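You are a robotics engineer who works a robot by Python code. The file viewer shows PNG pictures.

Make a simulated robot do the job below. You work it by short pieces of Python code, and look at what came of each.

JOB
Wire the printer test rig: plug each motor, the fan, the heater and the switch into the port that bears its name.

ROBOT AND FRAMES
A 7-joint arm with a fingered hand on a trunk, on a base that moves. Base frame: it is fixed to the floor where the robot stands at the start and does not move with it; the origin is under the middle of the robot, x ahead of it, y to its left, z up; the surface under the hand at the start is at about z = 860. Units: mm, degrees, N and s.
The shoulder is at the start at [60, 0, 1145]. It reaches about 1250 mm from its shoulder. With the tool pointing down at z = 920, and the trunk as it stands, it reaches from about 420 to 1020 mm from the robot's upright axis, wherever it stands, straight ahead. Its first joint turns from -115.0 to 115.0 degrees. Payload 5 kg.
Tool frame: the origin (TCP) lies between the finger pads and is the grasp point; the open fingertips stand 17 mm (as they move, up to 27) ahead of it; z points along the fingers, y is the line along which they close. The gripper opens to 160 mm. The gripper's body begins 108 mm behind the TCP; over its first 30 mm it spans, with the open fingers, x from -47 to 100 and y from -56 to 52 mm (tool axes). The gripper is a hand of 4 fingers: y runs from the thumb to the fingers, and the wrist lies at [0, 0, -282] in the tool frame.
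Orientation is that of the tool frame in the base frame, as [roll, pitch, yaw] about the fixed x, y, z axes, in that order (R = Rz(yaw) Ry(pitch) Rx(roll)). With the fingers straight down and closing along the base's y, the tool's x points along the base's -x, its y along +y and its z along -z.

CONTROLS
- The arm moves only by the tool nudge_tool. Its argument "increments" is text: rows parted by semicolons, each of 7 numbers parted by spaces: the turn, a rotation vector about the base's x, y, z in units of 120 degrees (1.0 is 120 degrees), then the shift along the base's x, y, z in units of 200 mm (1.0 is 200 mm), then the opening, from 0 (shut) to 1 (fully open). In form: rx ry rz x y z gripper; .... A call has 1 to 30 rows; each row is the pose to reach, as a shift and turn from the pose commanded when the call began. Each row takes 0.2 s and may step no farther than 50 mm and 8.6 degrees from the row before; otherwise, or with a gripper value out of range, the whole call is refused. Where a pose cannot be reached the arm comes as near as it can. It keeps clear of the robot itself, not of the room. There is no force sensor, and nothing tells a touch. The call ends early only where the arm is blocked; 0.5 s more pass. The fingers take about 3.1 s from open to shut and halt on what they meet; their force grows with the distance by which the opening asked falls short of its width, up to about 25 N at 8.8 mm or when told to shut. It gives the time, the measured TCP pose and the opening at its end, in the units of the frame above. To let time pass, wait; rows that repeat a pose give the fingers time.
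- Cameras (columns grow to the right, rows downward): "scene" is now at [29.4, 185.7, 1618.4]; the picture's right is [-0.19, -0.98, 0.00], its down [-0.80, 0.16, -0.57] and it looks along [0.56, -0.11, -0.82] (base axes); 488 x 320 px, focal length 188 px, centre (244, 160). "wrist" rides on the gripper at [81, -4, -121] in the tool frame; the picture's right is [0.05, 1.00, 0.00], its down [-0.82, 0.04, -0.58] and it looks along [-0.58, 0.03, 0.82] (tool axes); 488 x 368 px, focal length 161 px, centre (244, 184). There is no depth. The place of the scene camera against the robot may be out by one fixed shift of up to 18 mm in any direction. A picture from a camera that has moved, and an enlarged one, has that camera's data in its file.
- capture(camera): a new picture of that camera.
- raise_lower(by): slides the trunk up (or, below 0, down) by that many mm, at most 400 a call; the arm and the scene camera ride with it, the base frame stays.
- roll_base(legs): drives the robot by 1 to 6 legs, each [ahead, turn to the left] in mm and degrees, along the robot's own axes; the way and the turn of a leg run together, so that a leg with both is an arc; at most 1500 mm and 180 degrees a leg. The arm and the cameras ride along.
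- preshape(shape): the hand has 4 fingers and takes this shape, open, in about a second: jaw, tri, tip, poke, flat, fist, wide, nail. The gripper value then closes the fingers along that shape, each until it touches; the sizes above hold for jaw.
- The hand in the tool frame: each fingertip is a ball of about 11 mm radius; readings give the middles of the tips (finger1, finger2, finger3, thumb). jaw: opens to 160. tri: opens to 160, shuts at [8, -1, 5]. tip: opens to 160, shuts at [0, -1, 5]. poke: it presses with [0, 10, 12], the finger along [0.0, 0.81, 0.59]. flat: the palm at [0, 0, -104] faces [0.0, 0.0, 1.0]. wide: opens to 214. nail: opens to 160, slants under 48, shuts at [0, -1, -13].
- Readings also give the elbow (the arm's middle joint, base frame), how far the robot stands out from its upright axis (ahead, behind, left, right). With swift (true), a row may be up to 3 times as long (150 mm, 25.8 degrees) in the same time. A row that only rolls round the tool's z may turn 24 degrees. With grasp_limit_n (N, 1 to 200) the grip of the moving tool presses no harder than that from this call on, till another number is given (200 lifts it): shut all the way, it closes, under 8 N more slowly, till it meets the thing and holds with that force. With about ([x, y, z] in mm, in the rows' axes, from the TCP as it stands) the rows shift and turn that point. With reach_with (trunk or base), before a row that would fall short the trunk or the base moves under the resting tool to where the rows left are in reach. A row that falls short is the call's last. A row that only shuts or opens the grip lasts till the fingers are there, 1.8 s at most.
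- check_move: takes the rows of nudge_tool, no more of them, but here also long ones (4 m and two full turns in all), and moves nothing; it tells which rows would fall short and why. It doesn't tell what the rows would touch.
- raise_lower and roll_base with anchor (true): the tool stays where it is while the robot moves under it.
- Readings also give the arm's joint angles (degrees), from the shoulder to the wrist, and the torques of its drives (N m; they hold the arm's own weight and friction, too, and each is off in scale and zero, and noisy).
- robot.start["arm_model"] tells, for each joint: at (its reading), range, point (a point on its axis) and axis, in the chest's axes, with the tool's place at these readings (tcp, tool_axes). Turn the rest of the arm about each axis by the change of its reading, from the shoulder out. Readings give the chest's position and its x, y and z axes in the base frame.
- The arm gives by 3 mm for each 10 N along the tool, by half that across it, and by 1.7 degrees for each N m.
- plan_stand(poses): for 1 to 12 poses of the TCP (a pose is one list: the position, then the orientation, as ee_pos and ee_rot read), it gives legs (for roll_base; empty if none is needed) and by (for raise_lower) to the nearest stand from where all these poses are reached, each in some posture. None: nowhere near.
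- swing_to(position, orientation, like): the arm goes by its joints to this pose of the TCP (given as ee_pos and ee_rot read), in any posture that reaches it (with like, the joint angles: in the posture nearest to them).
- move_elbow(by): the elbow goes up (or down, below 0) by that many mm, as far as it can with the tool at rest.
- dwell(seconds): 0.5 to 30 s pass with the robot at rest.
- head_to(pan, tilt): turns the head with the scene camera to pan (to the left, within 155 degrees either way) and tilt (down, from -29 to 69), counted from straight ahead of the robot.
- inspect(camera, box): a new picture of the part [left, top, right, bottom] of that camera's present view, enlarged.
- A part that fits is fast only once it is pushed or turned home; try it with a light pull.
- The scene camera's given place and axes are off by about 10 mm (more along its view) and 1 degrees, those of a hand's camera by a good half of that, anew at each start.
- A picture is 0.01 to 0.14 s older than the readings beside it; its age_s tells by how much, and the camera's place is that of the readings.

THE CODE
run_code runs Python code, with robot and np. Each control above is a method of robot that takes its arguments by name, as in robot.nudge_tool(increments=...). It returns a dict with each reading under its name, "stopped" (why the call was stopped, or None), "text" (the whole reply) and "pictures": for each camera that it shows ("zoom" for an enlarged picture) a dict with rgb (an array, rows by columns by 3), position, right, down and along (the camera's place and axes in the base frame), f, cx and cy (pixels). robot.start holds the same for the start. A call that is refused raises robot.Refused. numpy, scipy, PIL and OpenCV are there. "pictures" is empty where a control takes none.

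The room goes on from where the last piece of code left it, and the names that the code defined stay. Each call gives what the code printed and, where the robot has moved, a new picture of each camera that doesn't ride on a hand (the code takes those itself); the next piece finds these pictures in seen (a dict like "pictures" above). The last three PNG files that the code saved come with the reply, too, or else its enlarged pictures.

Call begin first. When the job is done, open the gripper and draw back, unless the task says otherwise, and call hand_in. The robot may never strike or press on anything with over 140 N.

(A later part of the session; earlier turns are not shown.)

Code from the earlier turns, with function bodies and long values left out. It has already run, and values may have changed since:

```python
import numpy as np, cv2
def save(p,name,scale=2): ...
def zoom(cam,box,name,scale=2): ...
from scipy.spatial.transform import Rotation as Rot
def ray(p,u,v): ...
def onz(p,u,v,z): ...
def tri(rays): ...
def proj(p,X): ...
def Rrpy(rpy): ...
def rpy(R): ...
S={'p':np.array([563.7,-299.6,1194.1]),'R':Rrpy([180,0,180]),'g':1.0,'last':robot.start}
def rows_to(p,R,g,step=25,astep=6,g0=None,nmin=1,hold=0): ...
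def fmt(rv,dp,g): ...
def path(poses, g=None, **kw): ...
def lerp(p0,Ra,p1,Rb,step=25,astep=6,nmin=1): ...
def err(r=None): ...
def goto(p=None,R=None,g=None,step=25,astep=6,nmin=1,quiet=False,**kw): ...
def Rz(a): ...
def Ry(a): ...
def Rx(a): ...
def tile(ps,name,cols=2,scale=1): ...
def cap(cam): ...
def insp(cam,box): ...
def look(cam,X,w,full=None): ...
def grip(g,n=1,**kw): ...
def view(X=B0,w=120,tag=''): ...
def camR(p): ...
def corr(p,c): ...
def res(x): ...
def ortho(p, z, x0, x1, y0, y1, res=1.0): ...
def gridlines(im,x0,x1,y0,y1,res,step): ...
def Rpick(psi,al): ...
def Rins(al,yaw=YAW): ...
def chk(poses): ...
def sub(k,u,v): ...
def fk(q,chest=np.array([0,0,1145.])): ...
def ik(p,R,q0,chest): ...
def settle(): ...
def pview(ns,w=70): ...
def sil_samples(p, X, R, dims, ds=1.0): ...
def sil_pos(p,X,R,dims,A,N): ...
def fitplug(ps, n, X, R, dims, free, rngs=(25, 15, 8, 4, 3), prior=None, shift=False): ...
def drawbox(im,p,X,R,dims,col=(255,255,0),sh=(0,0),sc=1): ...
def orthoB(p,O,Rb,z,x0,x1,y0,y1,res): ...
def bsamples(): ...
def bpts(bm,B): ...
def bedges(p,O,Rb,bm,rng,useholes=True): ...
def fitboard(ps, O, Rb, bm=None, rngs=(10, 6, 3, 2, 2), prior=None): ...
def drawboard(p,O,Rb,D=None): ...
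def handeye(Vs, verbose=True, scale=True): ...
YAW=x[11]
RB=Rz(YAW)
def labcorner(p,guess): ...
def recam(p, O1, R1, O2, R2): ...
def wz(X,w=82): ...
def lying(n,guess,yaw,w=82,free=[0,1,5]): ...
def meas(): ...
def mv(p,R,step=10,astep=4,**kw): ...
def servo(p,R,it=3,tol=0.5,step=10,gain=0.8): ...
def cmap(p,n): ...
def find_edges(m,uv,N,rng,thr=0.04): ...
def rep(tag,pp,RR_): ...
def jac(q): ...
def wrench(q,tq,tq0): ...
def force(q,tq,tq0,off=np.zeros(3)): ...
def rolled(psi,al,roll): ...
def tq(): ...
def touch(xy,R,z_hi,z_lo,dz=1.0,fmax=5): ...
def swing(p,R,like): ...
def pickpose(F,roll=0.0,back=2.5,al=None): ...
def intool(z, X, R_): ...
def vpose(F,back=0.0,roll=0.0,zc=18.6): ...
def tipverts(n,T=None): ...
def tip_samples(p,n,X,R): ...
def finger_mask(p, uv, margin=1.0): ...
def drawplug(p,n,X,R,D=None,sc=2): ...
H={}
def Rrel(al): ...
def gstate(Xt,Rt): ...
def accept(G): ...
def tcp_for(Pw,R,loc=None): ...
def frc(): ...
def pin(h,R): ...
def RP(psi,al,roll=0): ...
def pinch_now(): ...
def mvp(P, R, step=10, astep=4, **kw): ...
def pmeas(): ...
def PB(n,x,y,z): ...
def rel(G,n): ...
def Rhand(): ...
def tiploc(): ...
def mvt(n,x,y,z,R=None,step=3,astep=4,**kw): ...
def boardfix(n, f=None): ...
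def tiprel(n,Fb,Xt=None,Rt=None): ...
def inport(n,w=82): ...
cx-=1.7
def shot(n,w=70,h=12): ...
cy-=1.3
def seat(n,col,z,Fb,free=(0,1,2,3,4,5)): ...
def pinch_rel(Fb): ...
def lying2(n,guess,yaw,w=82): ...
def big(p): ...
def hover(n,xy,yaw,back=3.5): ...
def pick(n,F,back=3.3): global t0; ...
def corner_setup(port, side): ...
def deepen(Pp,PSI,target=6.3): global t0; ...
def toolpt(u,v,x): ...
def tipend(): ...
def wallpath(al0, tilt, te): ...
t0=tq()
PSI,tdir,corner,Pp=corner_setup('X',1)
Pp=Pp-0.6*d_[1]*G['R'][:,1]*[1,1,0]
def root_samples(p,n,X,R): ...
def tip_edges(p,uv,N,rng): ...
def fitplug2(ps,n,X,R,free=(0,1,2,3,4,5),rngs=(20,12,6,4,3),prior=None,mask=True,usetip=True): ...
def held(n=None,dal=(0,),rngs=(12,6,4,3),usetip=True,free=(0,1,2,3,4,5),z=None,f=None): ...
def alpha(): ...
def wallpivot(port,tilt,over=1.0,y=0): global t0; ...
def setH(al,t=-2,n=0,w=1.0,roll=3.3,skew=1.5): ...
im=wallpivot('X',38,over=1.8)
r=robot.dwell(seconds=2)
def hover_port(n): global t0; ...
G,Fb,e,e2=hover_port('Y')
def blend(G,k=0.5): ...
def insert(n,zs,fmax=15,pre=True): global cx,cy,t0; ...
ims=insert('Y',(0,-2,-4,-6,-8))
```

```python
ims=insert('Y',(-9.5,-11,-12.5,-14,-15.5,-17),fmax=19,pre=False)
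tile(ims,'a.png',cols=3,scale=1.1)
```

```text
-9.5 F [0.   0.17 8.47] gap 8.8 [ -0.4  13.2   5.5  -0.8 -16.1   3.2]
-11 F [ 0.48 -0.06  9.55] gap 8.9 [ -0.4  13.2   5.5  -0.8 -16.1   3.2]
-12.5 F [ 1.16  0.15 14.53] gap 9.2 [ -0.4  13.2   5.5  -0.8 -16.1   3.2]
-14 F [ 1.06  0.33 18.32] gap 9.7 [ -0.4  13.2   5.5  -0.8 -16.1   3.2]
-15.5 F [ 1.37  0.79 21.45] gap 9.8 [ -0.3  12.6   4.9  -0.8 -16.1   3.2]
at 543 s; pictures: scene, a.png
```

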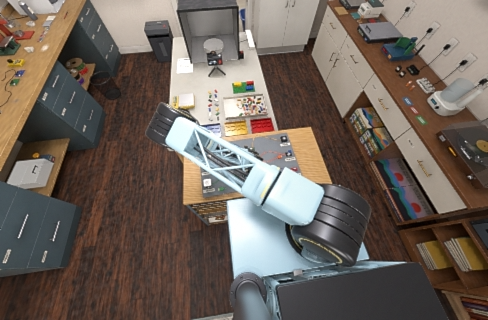

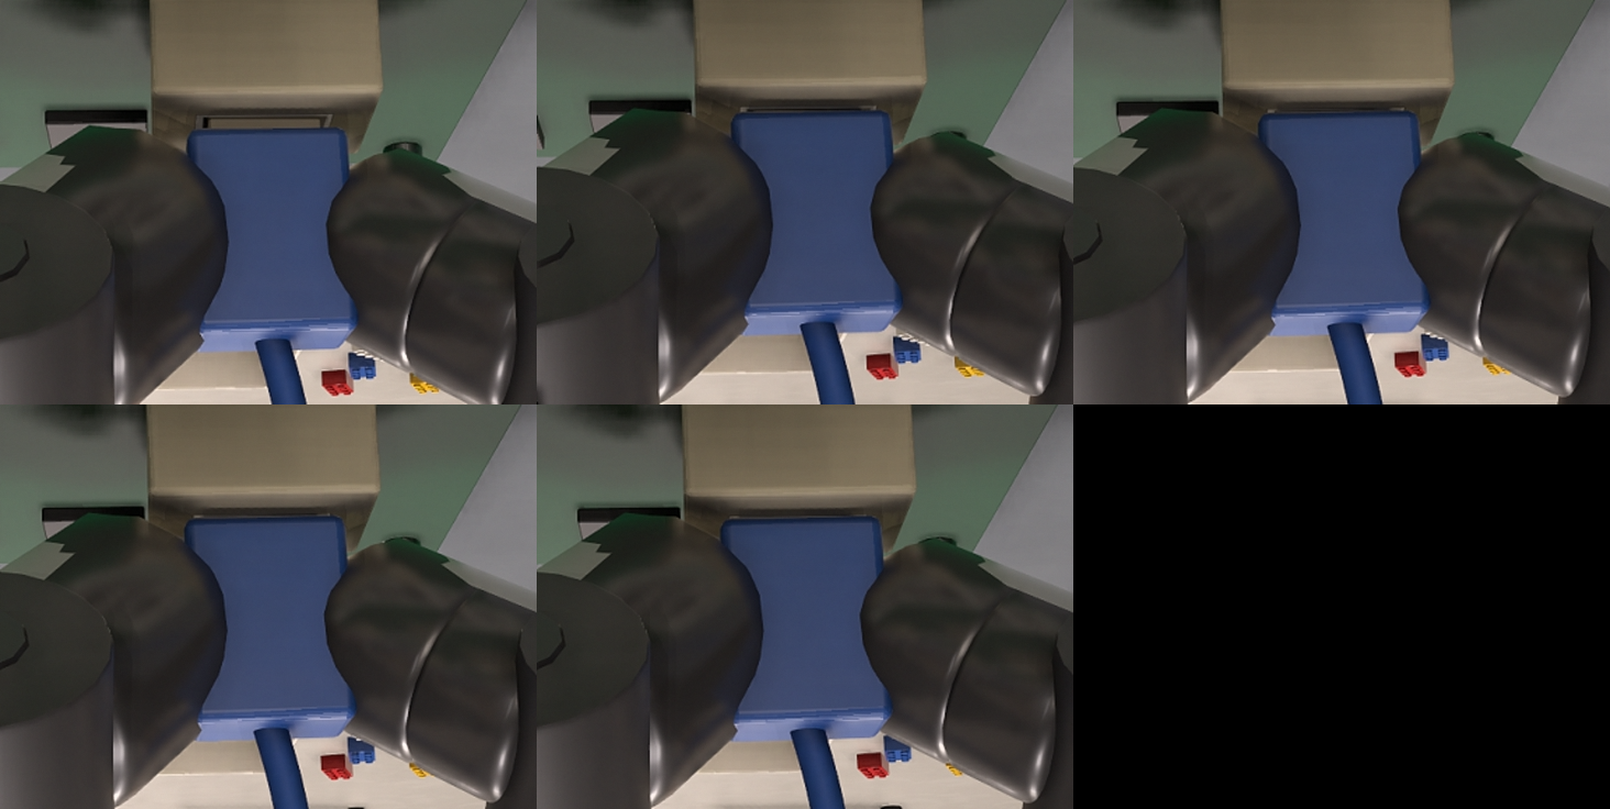

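```python
def finish(n,col,zfree=-8.5):
    global t0
    mvt(n,cx,cy,zfree,step=2); grip(0.2,2)
    Rg=RP(YAW,50-90); mvp(pinch_now()+[0,0,3],Rg,step=2); z=shot(n,h=9,w=60); Fb=boardfix(n); G=seat(n,col,z,Fb); ims=[G['im']]
    pr_=pinch_rel(Fb); P1=pinch_now()+RB@(np.array([0,0,15.5])-pr_)*1.0
    mvp(P1,Rg,step=2); settle(); t0=tq(); Fb=boardfix(n); pr_=pinch_rel(Fb); print('pinch',pr_)
    P1=P1-RB@(pr_*[0.6,0.6,0]); mvp(P1,Rg)
    grip(0.03,2,grasp_limit_n=200)
    for dz in (2,4,6,7.5,9,10.5,12):
        mvp(P1-[0,0,dz],Rg,step=1.5); settle(); Fz=frc(); print(dz,Fz,S['last']['finger_gap'])
        if Fz[2]>23: break
    ims.append(big(shot(n,h=9,w=60)))
    for dz in (4,2,1,0,-1,-2):
        mvp(P1-[0,0,dz],Rg,step=2); settle(); Fz=frc()
        if Fz[2]<-3: break
    print('pull',dz,Fz); ims.append(big(shot(n,h=9,w=60)))
    mvp(P1-[0,0,dz+1.7],Rg,step=2)
    grip(0.22,2); z=shot(n,h=9,w=60); Fb=boardfix(n); G=seat(n,col,z,Fb); ims.append(G['im'])
    return ims
ims=finish('Y','blue')
tile(ims,'a.png',cols=2,scale=0.8)
```

```text
gap 30.4 [[30.9, 122.8, -13.9], [-0.5, 25.9, 7.0], [-30.0, 123.7, -13.7], [-0.3, -28.3, 4.0]]
F [ 0.27  0.05 -0.1 ] gap 30.7 [ -0.5  25.9   7.   -0.2 -27.5   4.7]
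Y front face vs port top [0.04 0.51 0.57] lean x -0.8 y -1.2 yaw 3.5 rms 0.41 n 138
pinch [ 0.02 -0.71 15.15]
gap 15.0 [[30.4, 96.2, 3.7], [0.4, 15.1, 4.8], [-29.7, 97.9, 3.7], [0.0, -18.9, 2.3]]
2 [2.22 1.61 2.74] 14.9
4 [2.01 1.96 6.69] 15.0
6 [ 2.87  2.24 10.77] 15.3
7.5 [ 2.33  1.17 14.24] 15.3
9 [ 3.38  2.31 18.65] 15.4
10.5 [ 1.65  3.14 21.58] 15.5
12 [ 3.03  1.52 24.49] 15.6
F [ 2.77  1.22 24.78] gap 15.6 [  0.4  15.1   4.8   0.1 -18.5   1.7]
pull 0 [ 0.47 -0.63 -7.35]
F [ 1.09 -0.79 -8.46] gap 14.7 [  0.4  15.1   4.8   0.1 -18.5   1.7]
gap 35.9 [[29.2, 122.1, -11.9], [0.0, 28.3, 6.7], [-30.3, 124.0, -14.5], [0.3, -30.1, 4.2]]
F [ 0.27  0.03 -0.31] gap 35.9 [  0.   28.3   6.7   0.3 -30.1   4.2]
Y front face vs port top [0.07 0.16 0.05] lean x -1.0 y -1.2 yaw -1.2 rms 0.39 n 130
at 566 s; pictures: scene, a.png
```

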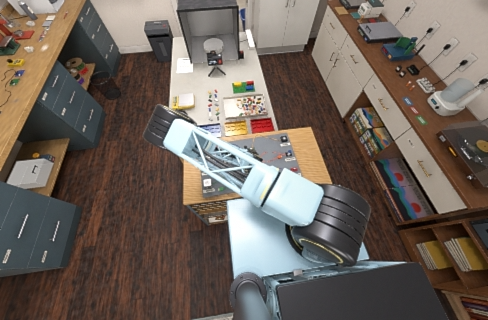

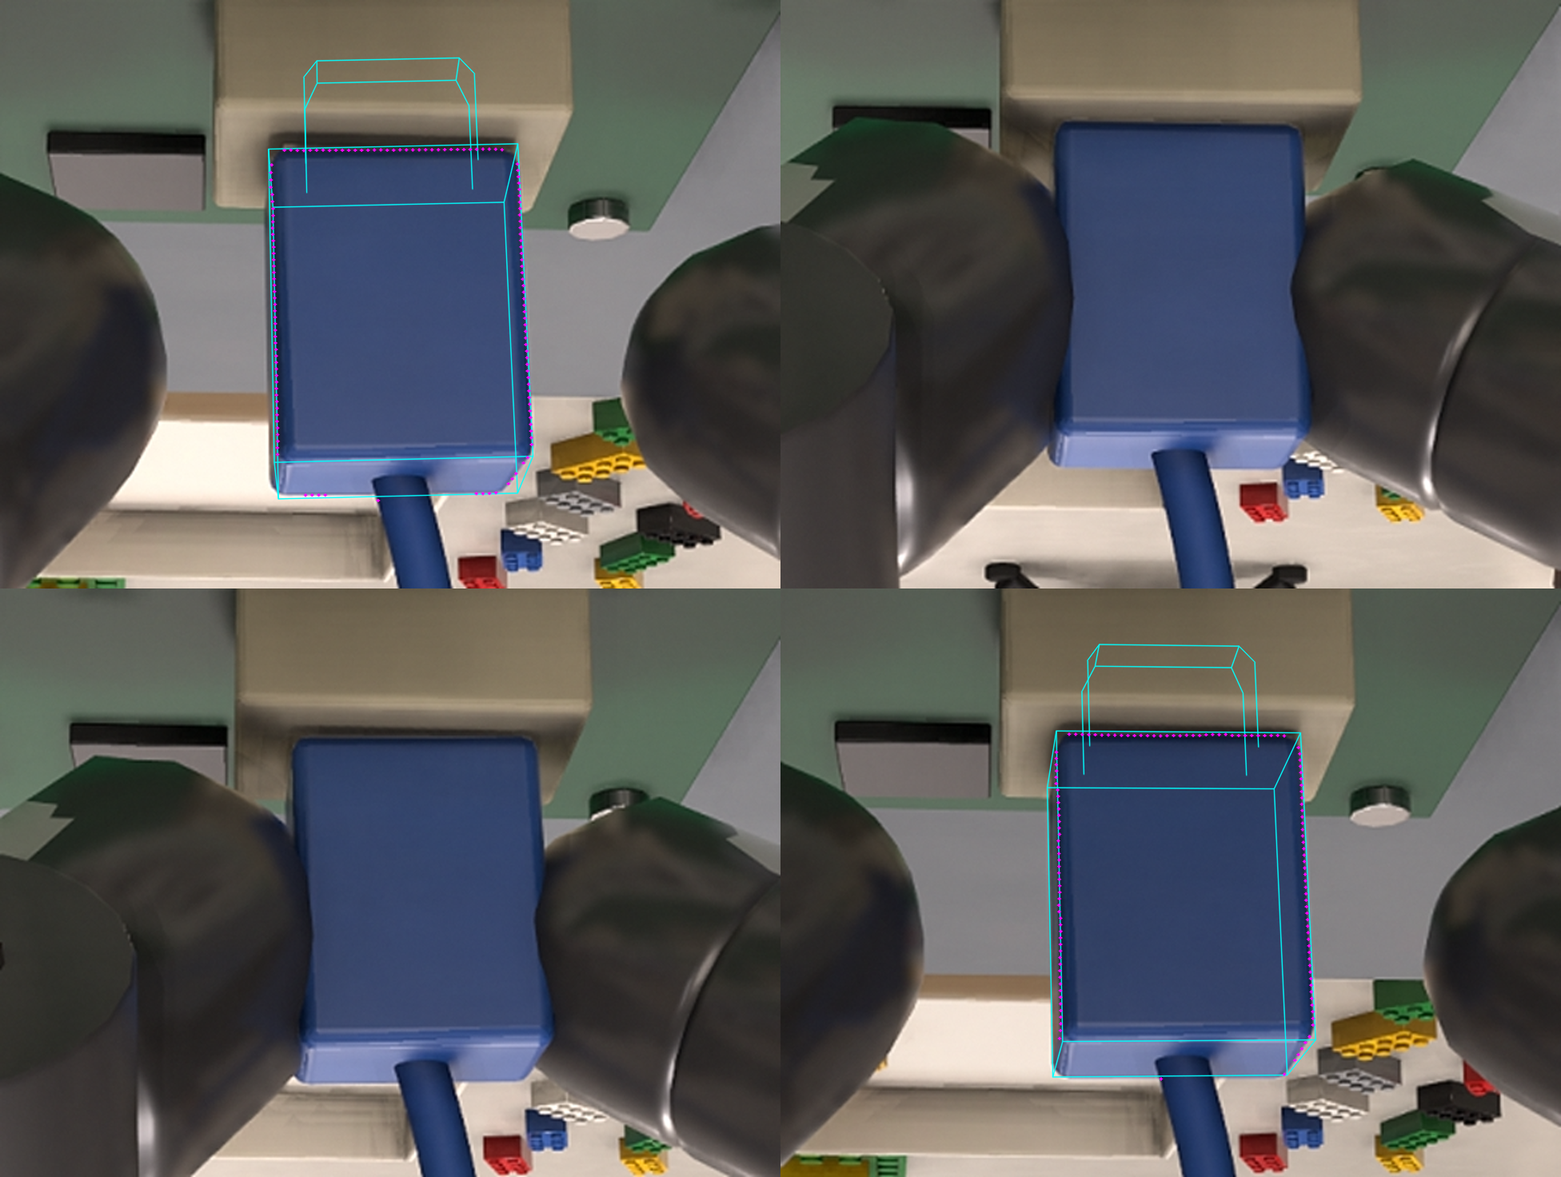

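```python
def retreat():
    R=S['R']; fs=[]
    mvp(pinch_now()-R[:,2]*30,R,step=8); settle(); fs.append(cap('wrist'))
    mvp(pinch_now()+RB@[-45,0,25],R,step=10); settle(); fs.append(cap('wrist'))
    return fs
fs=retreat()
mvp(pinch_now()+RB@[-20,0,55],RP(YAW,-5),step=10,astep=5); settle(); fs.append(cap('wrist'))
tile([big(f) for f in fs],'a.png',cols=2,scale=0.8)
```

```text
at 572 s; pictures: scene, a.png
```

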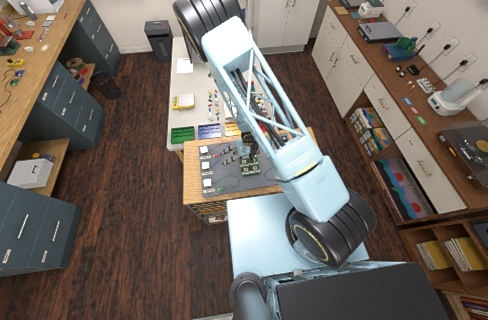

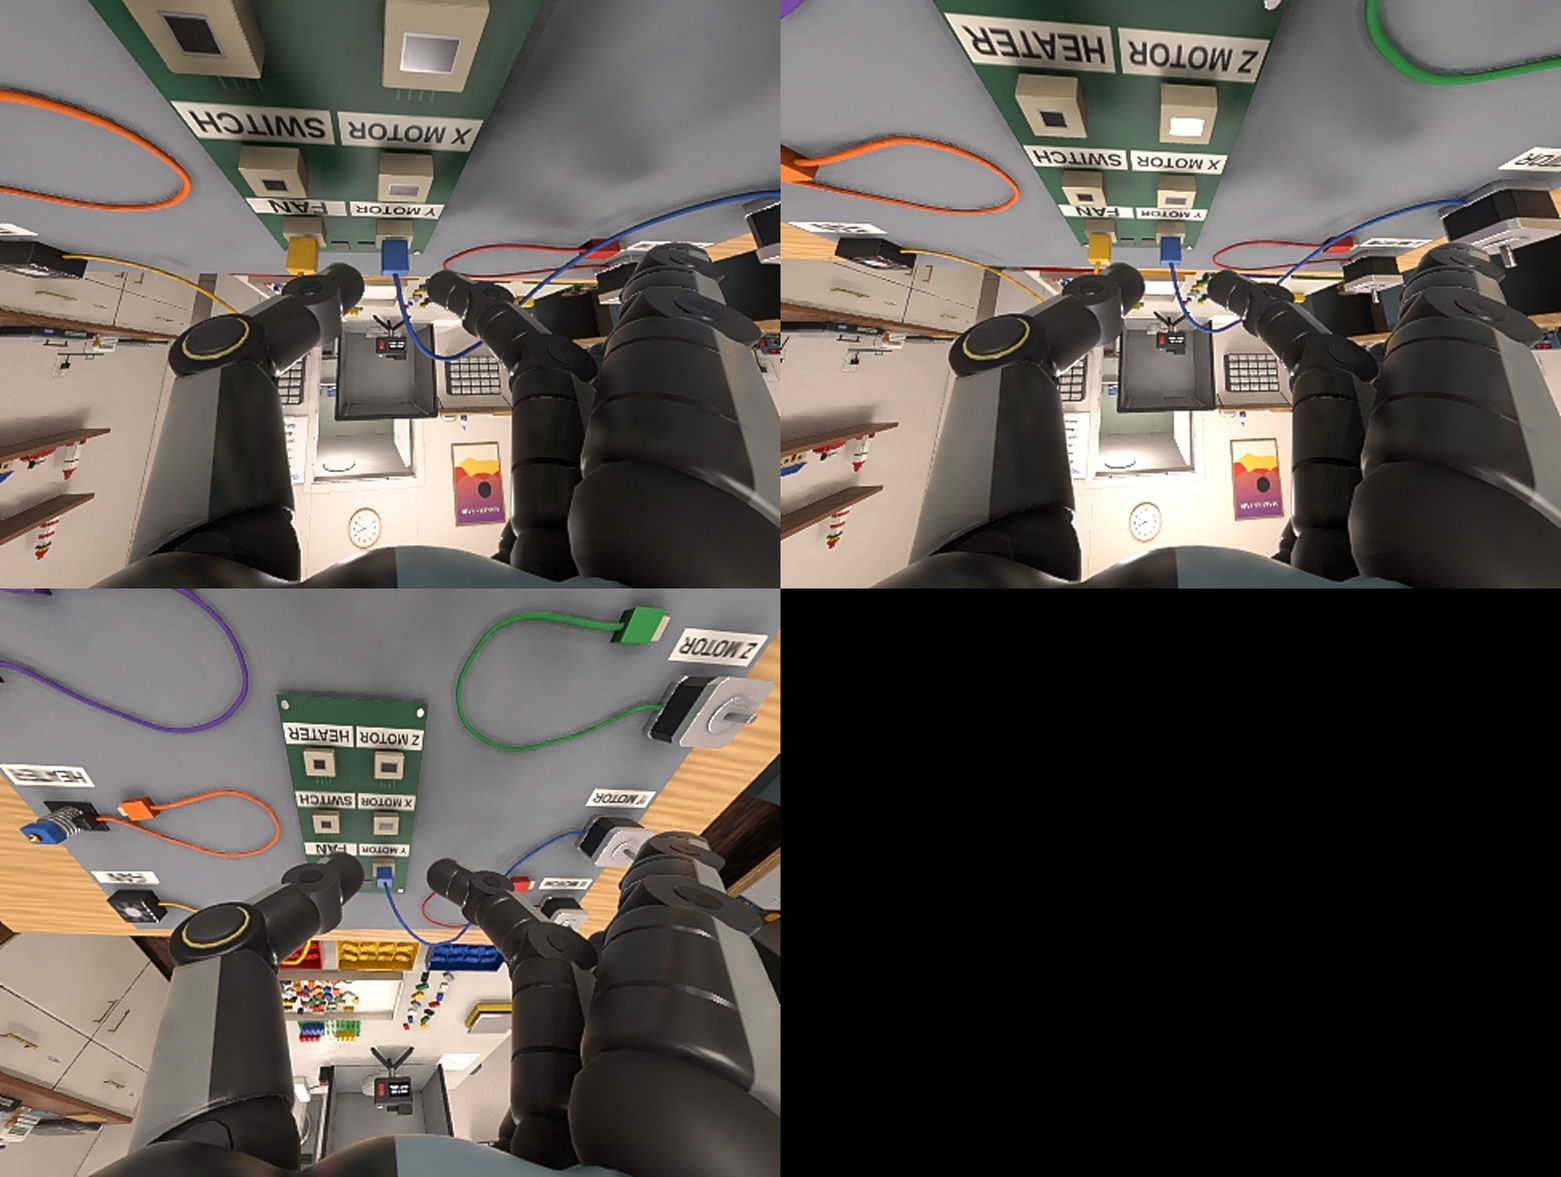

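```python
mv([470,20,1010],Rpick(YAW+45,0),step=20,astep=6)
F=hover('purple',(411,-106),YAW-90,back=1)
print(S['last']['joint angles'],err())
tile([F['im'],big(F['f'])],'a.png',cols=2,scale=0.8)
```

```text
purple [ 415.46 -105.91  880.58] yaw -87.1 rms 0.37 n 132 in tool [ 0.76 -3.1  49.06]
[-32.0, 87.8, -40.9, 130.9, -54.6, -53.3, -112.3] (array([-0.15,  0.69,  2.4 ]), array([-0.1 ,  0.1 , -0.17]))
at 579 s; pictures: scene, a.png
```

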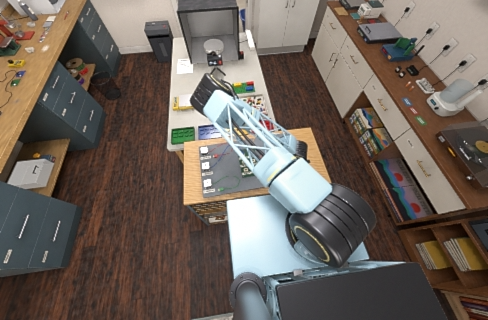

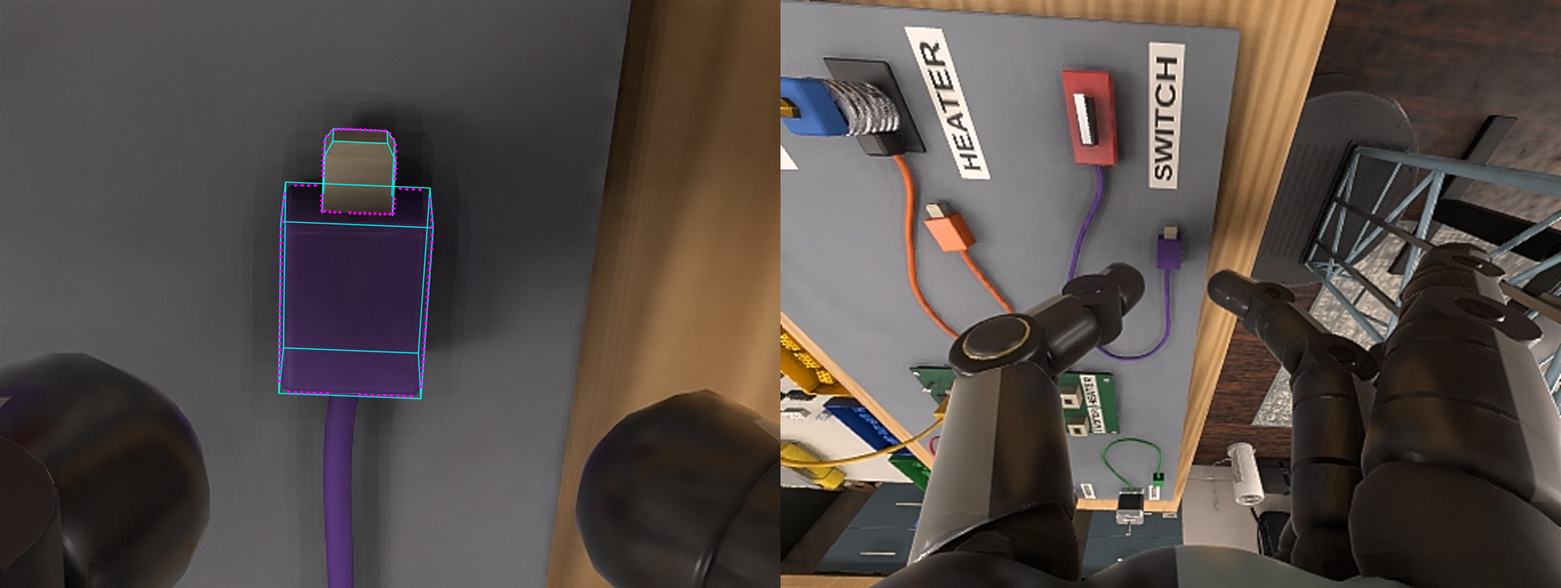

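```python
def pick(n,F,back=2.0):
    global t0
    p,R=vpose(F,back); mv(p+[0,0,7],R,step=8)
    F=lying2(n,F['X'],F['yaw']); z=F['z']
    F4=fitplug2([z],n,F['X'],F['R'],free=(0,1,2,5),rngs=(8,4,3),prior=lambda X2,R2:np.array([1.0*(X2[2]-F['X'][2])]))
    Xt,_=intool(z,F4['X'],F4['R']); print('4dof',F4['X'],Xt,F4['rms'])
    p=p+R@[(Xt[0]-back)*0.9,(Xt[1]-0.3)*0.8,0]
    mv(p+[0,0,4],R); grip(0.15,2); settle(); t0=tq()
    for dz in np.arange(2.4,-3.5,-0.6):
        mv(p+[0,0,dz],R); Fz=frc()
        if Fz[2]>2.8: break
    print('touch',round(dz,1),meas()[0]-p,Fz)
    H['n']=n; setH(0,-back,8.3,0,0,0)
    G0=held(); accept(G0)
    grip(0.0,1,grasp_limit_n=5)
    mv(p+[0,0,22],R,step=6); settle(); print(S['last']['fingertips'])
    G=held(); return G0,G
G0,G=pick('purple',F)
tile([G0['im'],G['im']],'a.png',cols=2,scale=0.8)
```

```text
purple [ 415.69 -106.03  880.58] yaw -87.3 rms 0.40 n 156 in tool [ 1.95  2.03 19.04]
4dof [ 415.69 -106.04  880.59] [ 1.95  2.03 19.03] 0.4031068616283658
gap 23.9 [[29.9, 123.5, -14.2], [0.2, 22.9, 5.8], [-29.6, 124.6, -13.7], [-0.1, -24.8, 4.5]]
touch -0.6 [-0.98 -0.87  0.8 ] [0.57 0.24 4.42]
alpha 1.3 roll 1.0 skew -0.4 | finger(t,w,n) [ -1.9 -21.7   8. ] thumb [-2.3 26.   9.2] gap 24.0 rms 0.40 n 162 inl 159
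gap 11.8 [[30.0, 122.8, -13.0], [-0.3, 15.7, 7.0], [-28.8, 124.1, -14.2], [0.1, -20.9, 4.5]]
[[29.9, 100.3, 3.1], [0.1, 15.2, 6.0], [-30.2, 98.8, 1.7], [-0.2, -19.8, 4.2]]
alpha 0.8 roll 0.4 skew -0.4 | finger(t,w,n) [ -2.  -15.4   7.7] thumb [-2.3 19.6  9.4] gap 13.0 rms 0.42 n 113 inl 113
at 588 s; pictures: scene, a.png
```

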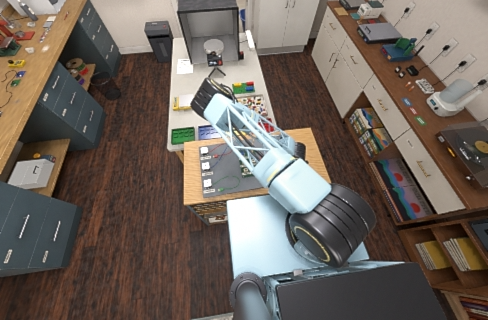

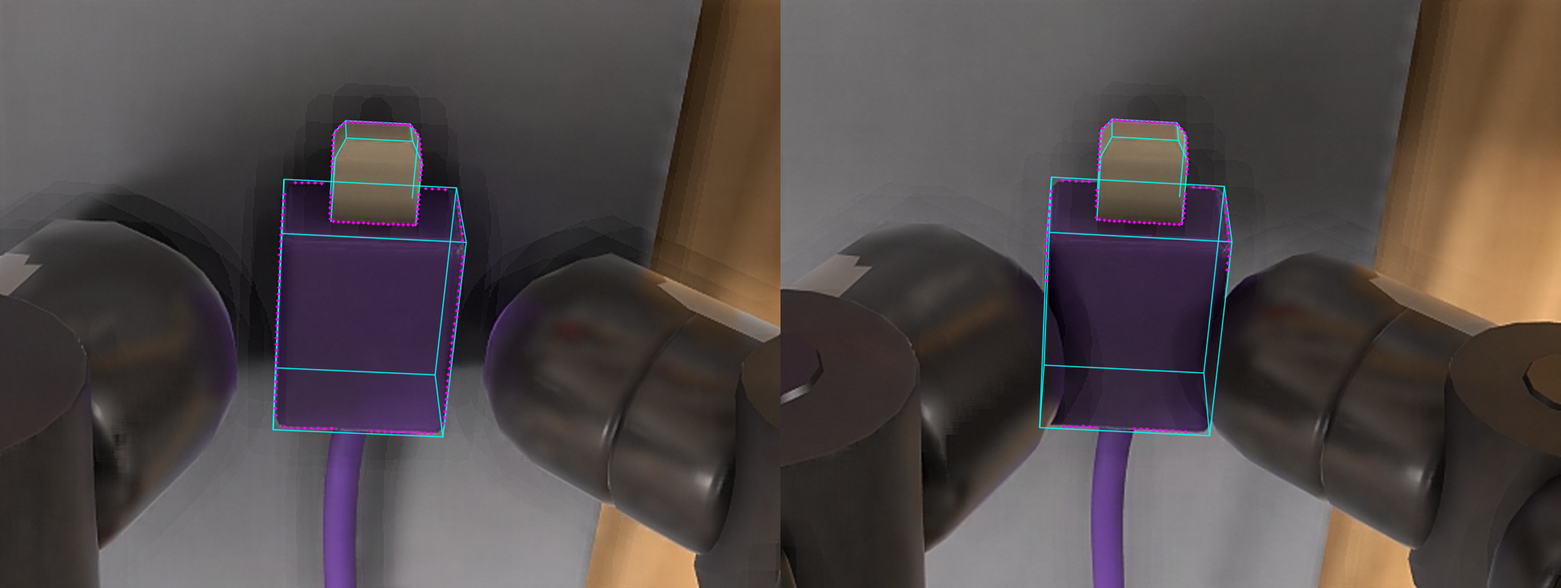

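```python
accept(G)
def to_corner(port,side,via=None):
    global PSI,tdir,corner,Pp
    PSI,tdir,corner,Pp=corner_setup(port,side)
    for P_,psi in (via or []): mvp(P_,RP(psi,0),step=12,astep=5)
    mvp(Pp+[0,0,32],RP(PSI,0),step=12,astep=5); mvp(Pp+[0,0,20],RP(PSI,0),step=6); settle()
    G=held(); d_=G['R'].T@(G['X']-corner); print('plug-corner in plug axes',d_)
    return G,d_
G,d_=to_corner('H',-1,via=[(pinch_now()+[0,0,14],YAW+90)]); ims=[G['im'],big(G['f'])]
assert abs(d_[1])<4 and abs(d_[0]+1.3)<4 and G['inl']>50
Pp=Pp-0.6*d_[1]*G['R'][:,1]*[1,1,0]
setH(0,-2.2,0.5,0,3.3,0.5)
G=deepen(Pp,PSI,target=6.3)
tile(ims+[G['im']],'a.png',cols=2,scale=0.8)
```

```text
alpha 1.5 roll 0.0 skew -0.1 | finger(t,w,n) [ -2.6 -15.4   6.9] thumb [-2.7 19.6  8.9] gap 13.0 rms 0.23 n 100 inl 92
plug-corner in plug axes [-3.23 -1.3  11.72]
[[15.   14.   13.   12.   11.   10.    9.    8.    7.    6.    5.    4.    3.  ]
 [15.07 13.56 13.36 13.36 12.96 12.26 12.26  9.96  9.16  8.46  6.87  6.67  4.67]
 [ 1.31  0.08  0.79  2.04  3.36  5.36  6.33  7.16  7.87  8.13  7.58  6.45  5.83]
 [13.1  13.1  12.9  12.9  13.5  14.   14.   14.5  14.6  14.6  14.4  13.3  13.3 ]]
alpha 1.5 roll 3.7 skew 0.8 | finger(t,w,n) [ -1.5 -15.   -0.4] thumb [-1.1 19.2 -0.6] gap 13.3 rms 0.31 n 91 inl 84
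at 601 s; pictures: scene, a.png
```

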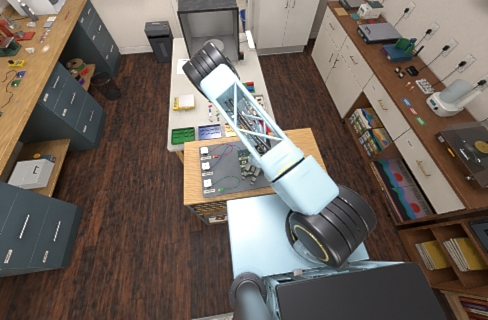

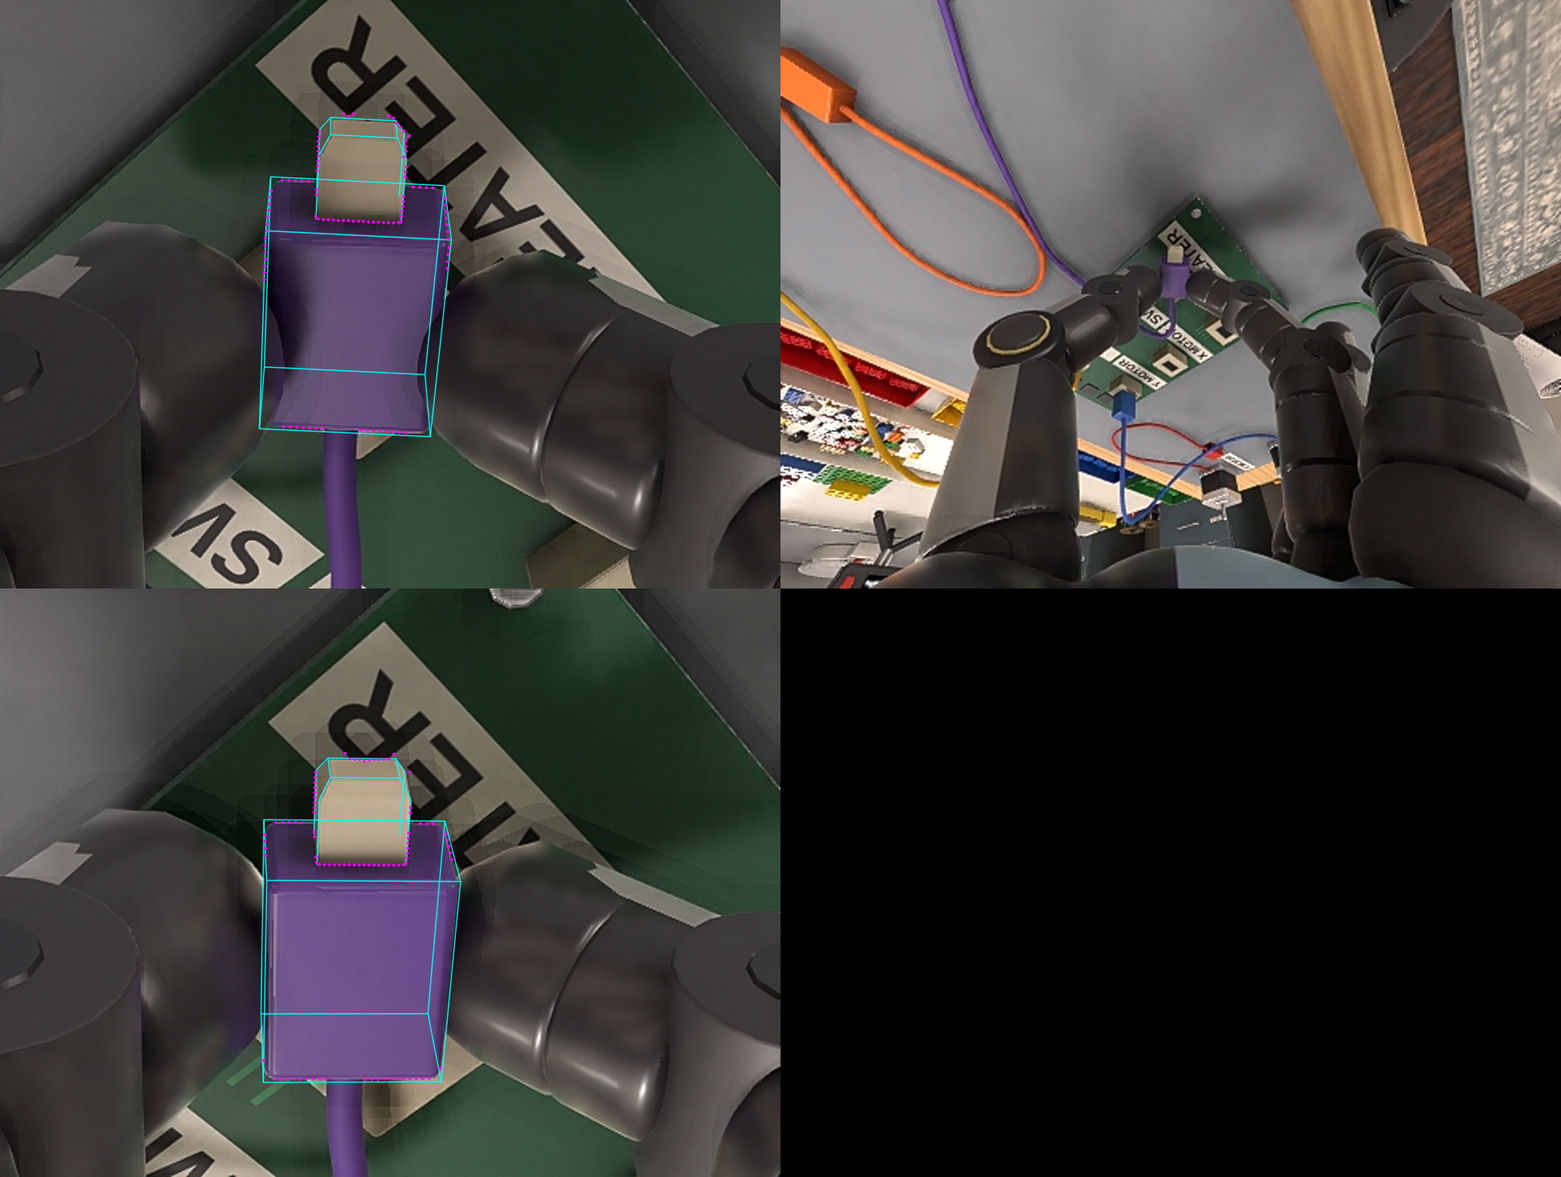

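```python
accept(G)
mvp(Pp+[0,0,30],RP(PSI,0),step=5)
mvp([490,5,930],RP(YAW+10,-15),step=8,astep=5); mvp([490,5,925],RP(YAW,-40),step=8,astep=5); settle()
G=held(dal=(-6,0,6)); print(S['last']['joint angles'])
tile([G['im'],big(G['f'])],'a.png',cols=2,scale=0.8)
```

```text
alpha 0.8 roll 4.0 skew 1.6 | finger(t,w,n) [ -1.4 -14.9   2. ] thumb [-0.5 20.8  1.5] gap 12.2 rms 0.59 n 96 inl 78
[-26.5, 88.9, -18.7, 135.0, -3.0, -81.6, -59.7]
at 607 s; pictures: scene, a.png
```

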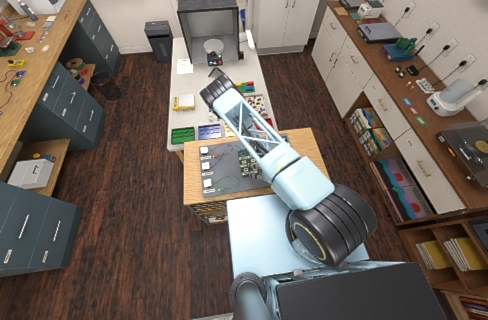

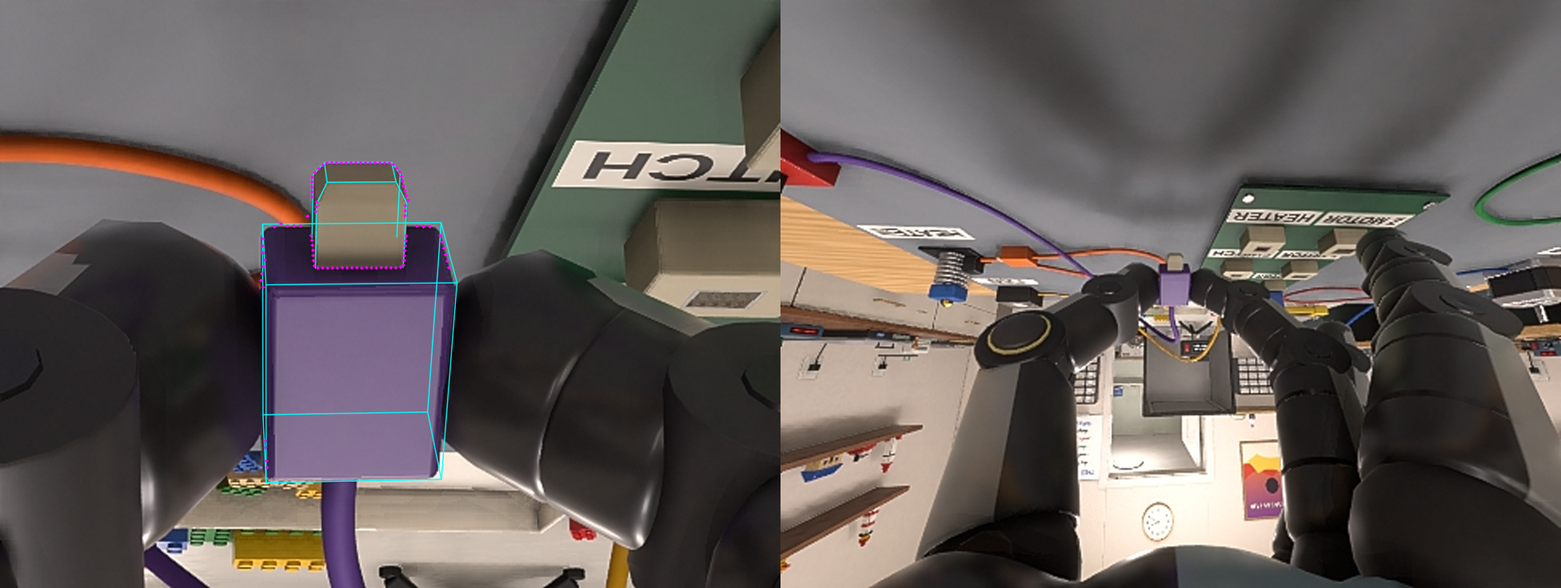

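```python
blend(G,0.35)
mvp(PB('H',25,-25,32),RP(YAW,-42),step=8)
im=wallpivot('H',42,over=1.3)
mvp([500,0,930],RP(YAW,-20),step=10,astep=5); settle()
setH(46,-1,0.5,0.5,3.3,2.5)
G=held(dal=(-12,-6,0,6))
tile([big(im),G['im']],'a.png',cols=2,scale=0.8)
```

```text
te [20.09  0.24 -0.36]
[[46.75 41.55 36.36 31.17 25.97 20.78 15.58 10.39  5.19  0.  ]
 [25.75 24.55 23.23 21.8  20.38 18.93 17.41 15.83 14.2  12.54]
 [ 9.07 10.45 11.71 12.84 12.01 12.88 13.63 14.23 14.68 14.99]]
[[ 0.03  1.99  2.    2.16  1.51  2.29  1.7   1.07  1.62  2.1 ]
 [-0.22 -0.29  0.11  0.08  0.06  0.15 -0.24  0.23 -0.05 -0.04]
 [ 0.45 -0.16 -0.22  0.13 -0.13 -0.6  -1.03  0.59 -0.65 -1.26]]
alpha 40.0 roll 0.3 skew 3.0 | finger(t,w,n) [ -1.8 -16.    0.7] thumb [-1.2 20.5  2. ] gap 12.4 rms 0.31 n 96 inl 78
at 624 s; pictures: scene, a.png
```

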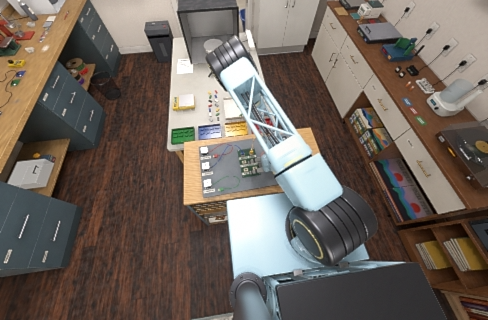

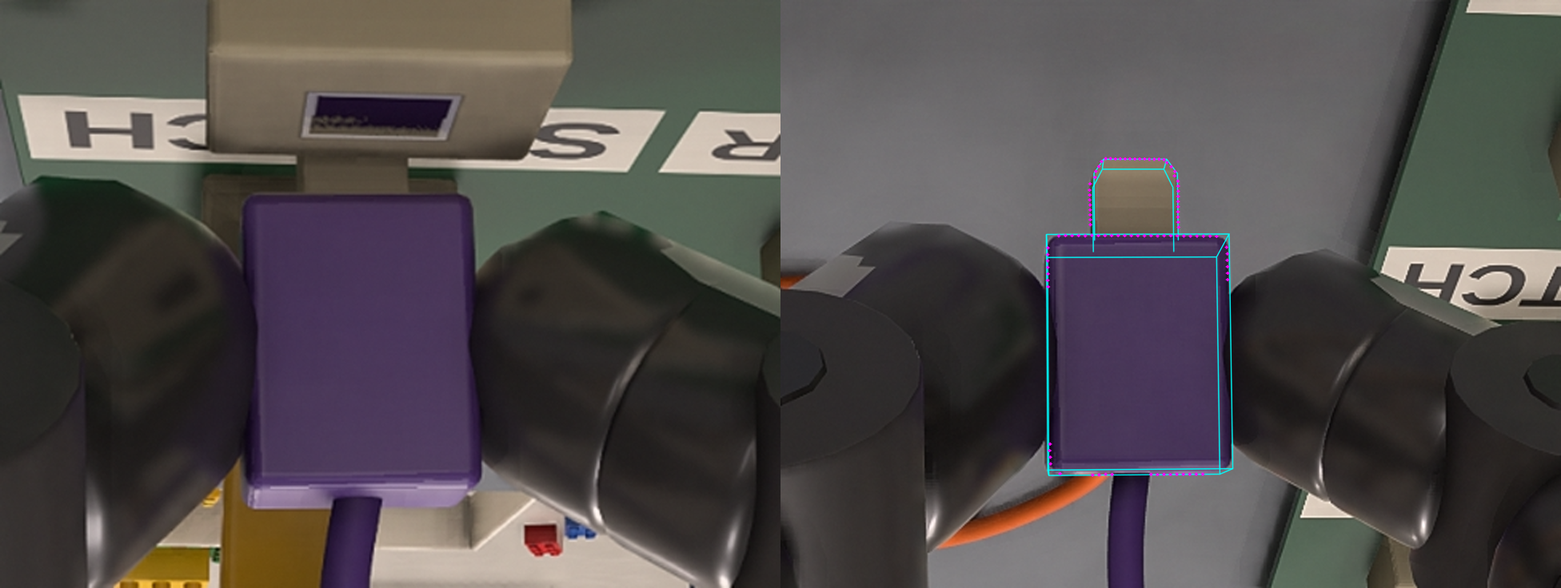

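```python
accept(G)
mvp(PB('H',20,-25,32),RP(YAW,-32),step=8)
im=wallpivot('H',32,over=1.0)
mvp([500,0,930],RP(YAW,-20),step=10,astep=5); settle()
setH(50,-1.5,1.2,0.5,2,2.5)
G=held(dal=(-6,0,6)); accept(G)
grip(0.03,2,grasp_limit_n=14); r=robot.dwell(seconds=1.5); S['last']=r; G2=held()
tile([G['im'],G2['im']],'a.png',cols=2,scale=0.8)
```

```text
te [20.4  -0.06 -1.28]
[[18.03 12.02  6.01  0.  ]
 [17.36 15.5  13.58 11.62]
 [13.87 14.55 15.02 15.3 ]]
[[ 0.58  1.22  1.47  1.43]
 [-0.09 -0.35  0.08  0.07]
 [ 1.07 -0.13  0.1   0.66]]
alpha 49.4 roll 0.9 skew 3.5 | finger(t,w,n) [ -1.8 -16.1   1. ] thumb [-1.1 20.3  1.7] gap 12.4 rms 0.24 n 93 inl 75
gap 13.3 [[29.4, 96.5, 3.9], [-0.1, 15.6, 6.6], [-29.7, 96.0, 3.7], [-0.2, -20.1, 3.6]]
alpha 49.4 roll 0.7 skew 2.4 | finger(t,w,n) [ -1.  -15.8   0.4] thumb [-1.  20.   1.3] gap 13.3 rms 0.18 n 84 inl 71
at 639 s; pictures: scene, a.png
```

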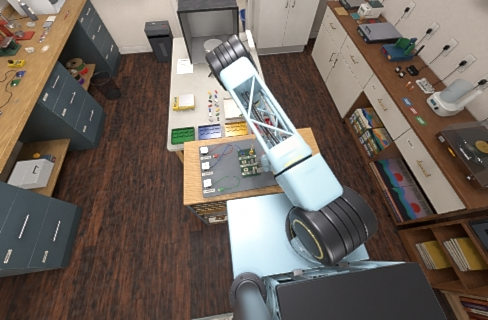

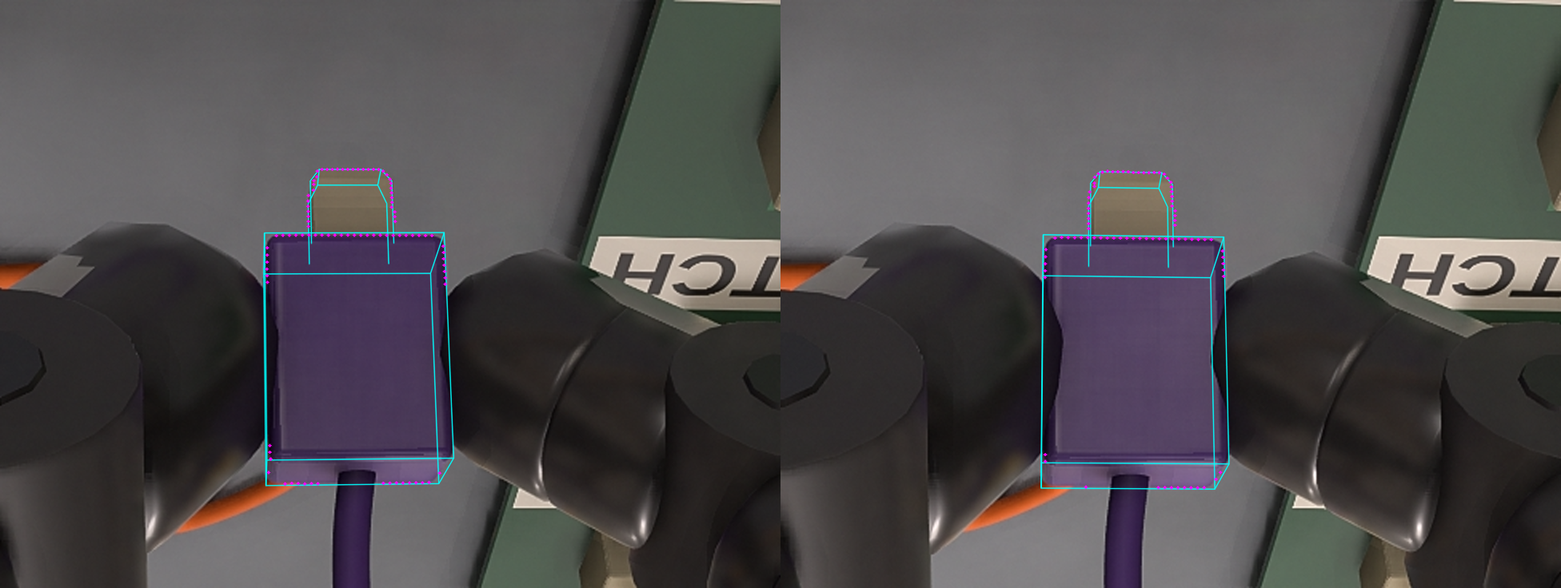

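```python
accept(G2)
G,Fb,e,e2=hover_port('SW'); print(S['last']['joint angles'])
assert np.abs(e[:2]).max()<2
ims=insert('SW',(0,-2,-4,-6),fmax=10)
tile([G['im'],big(G['f'])],'b.png',cols=2,scale=0.8)
tile(ims,'a.png',cols=3,scale=1.1)
```

```text
alpha 36.4 roll 3.5 skew 2.9 | finger(t,w,n) [ -2.5 -14.9   7.8] thumb [-1.8 20.8  7.3] gap 13.3 rms 0.33 n 66 inl 49
  tip vs hole [ 0.21 -0.75  7.02] lean x 0.2 y -0.0 yaw 0.1 | port shift [ 1.2  -0.4  -1.01] rms 0.30 n 101
  tip vs hole [ 2.08 -0.44  4.68] lean x -12.8 y -0.7 yaw -2.0 | port shift [ 1.2  -0.4  -1.01] rms 0.30 n 101
[-31.4, 83.6, -16.4, 128.5, 2.2, -68.7, -59.0]
  tip vs hole [ 0.42 -1.42  3.09] lean x 0.2 y -0.0 yaw 0.1 | port shift [ 0.44  0.42 -0.11] rms 0.31 n 86
  tip vs hole [-0.25  0.02  1.94] lean x 0.2 y 0.0 yaw 0.1 | port shift [ 0.87 -0.18  0.16] rms 0.29 n 86
F [ 0.1  -0.11 -0.02] gap 13.3 [ -0.1  15.6   6.6  -0.2 -20.1   3.6]
0 F [-0.17 -0.46  0.13] gap 13.3 [ -0.1  15.6   6.6  -0.2 -20.1   3.6]
-2 F [0.29 1.67 2.3 ] gap 13.3 [ -0.1  15.6   6.6  -0.2 -20.1   3.6]
-4 F [0.92 0.83 4.75] gap 13.0 [ -0.1  15.6   6.6  -0.2 -18.5   4.1]
-6 F [0.59 1.02 7.4 ] gap 13.1 [ -0.1  15.6   6.6  -0.2 -18.5   4.1]
at 651 s; pictures: scene, b.png, a.png
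```

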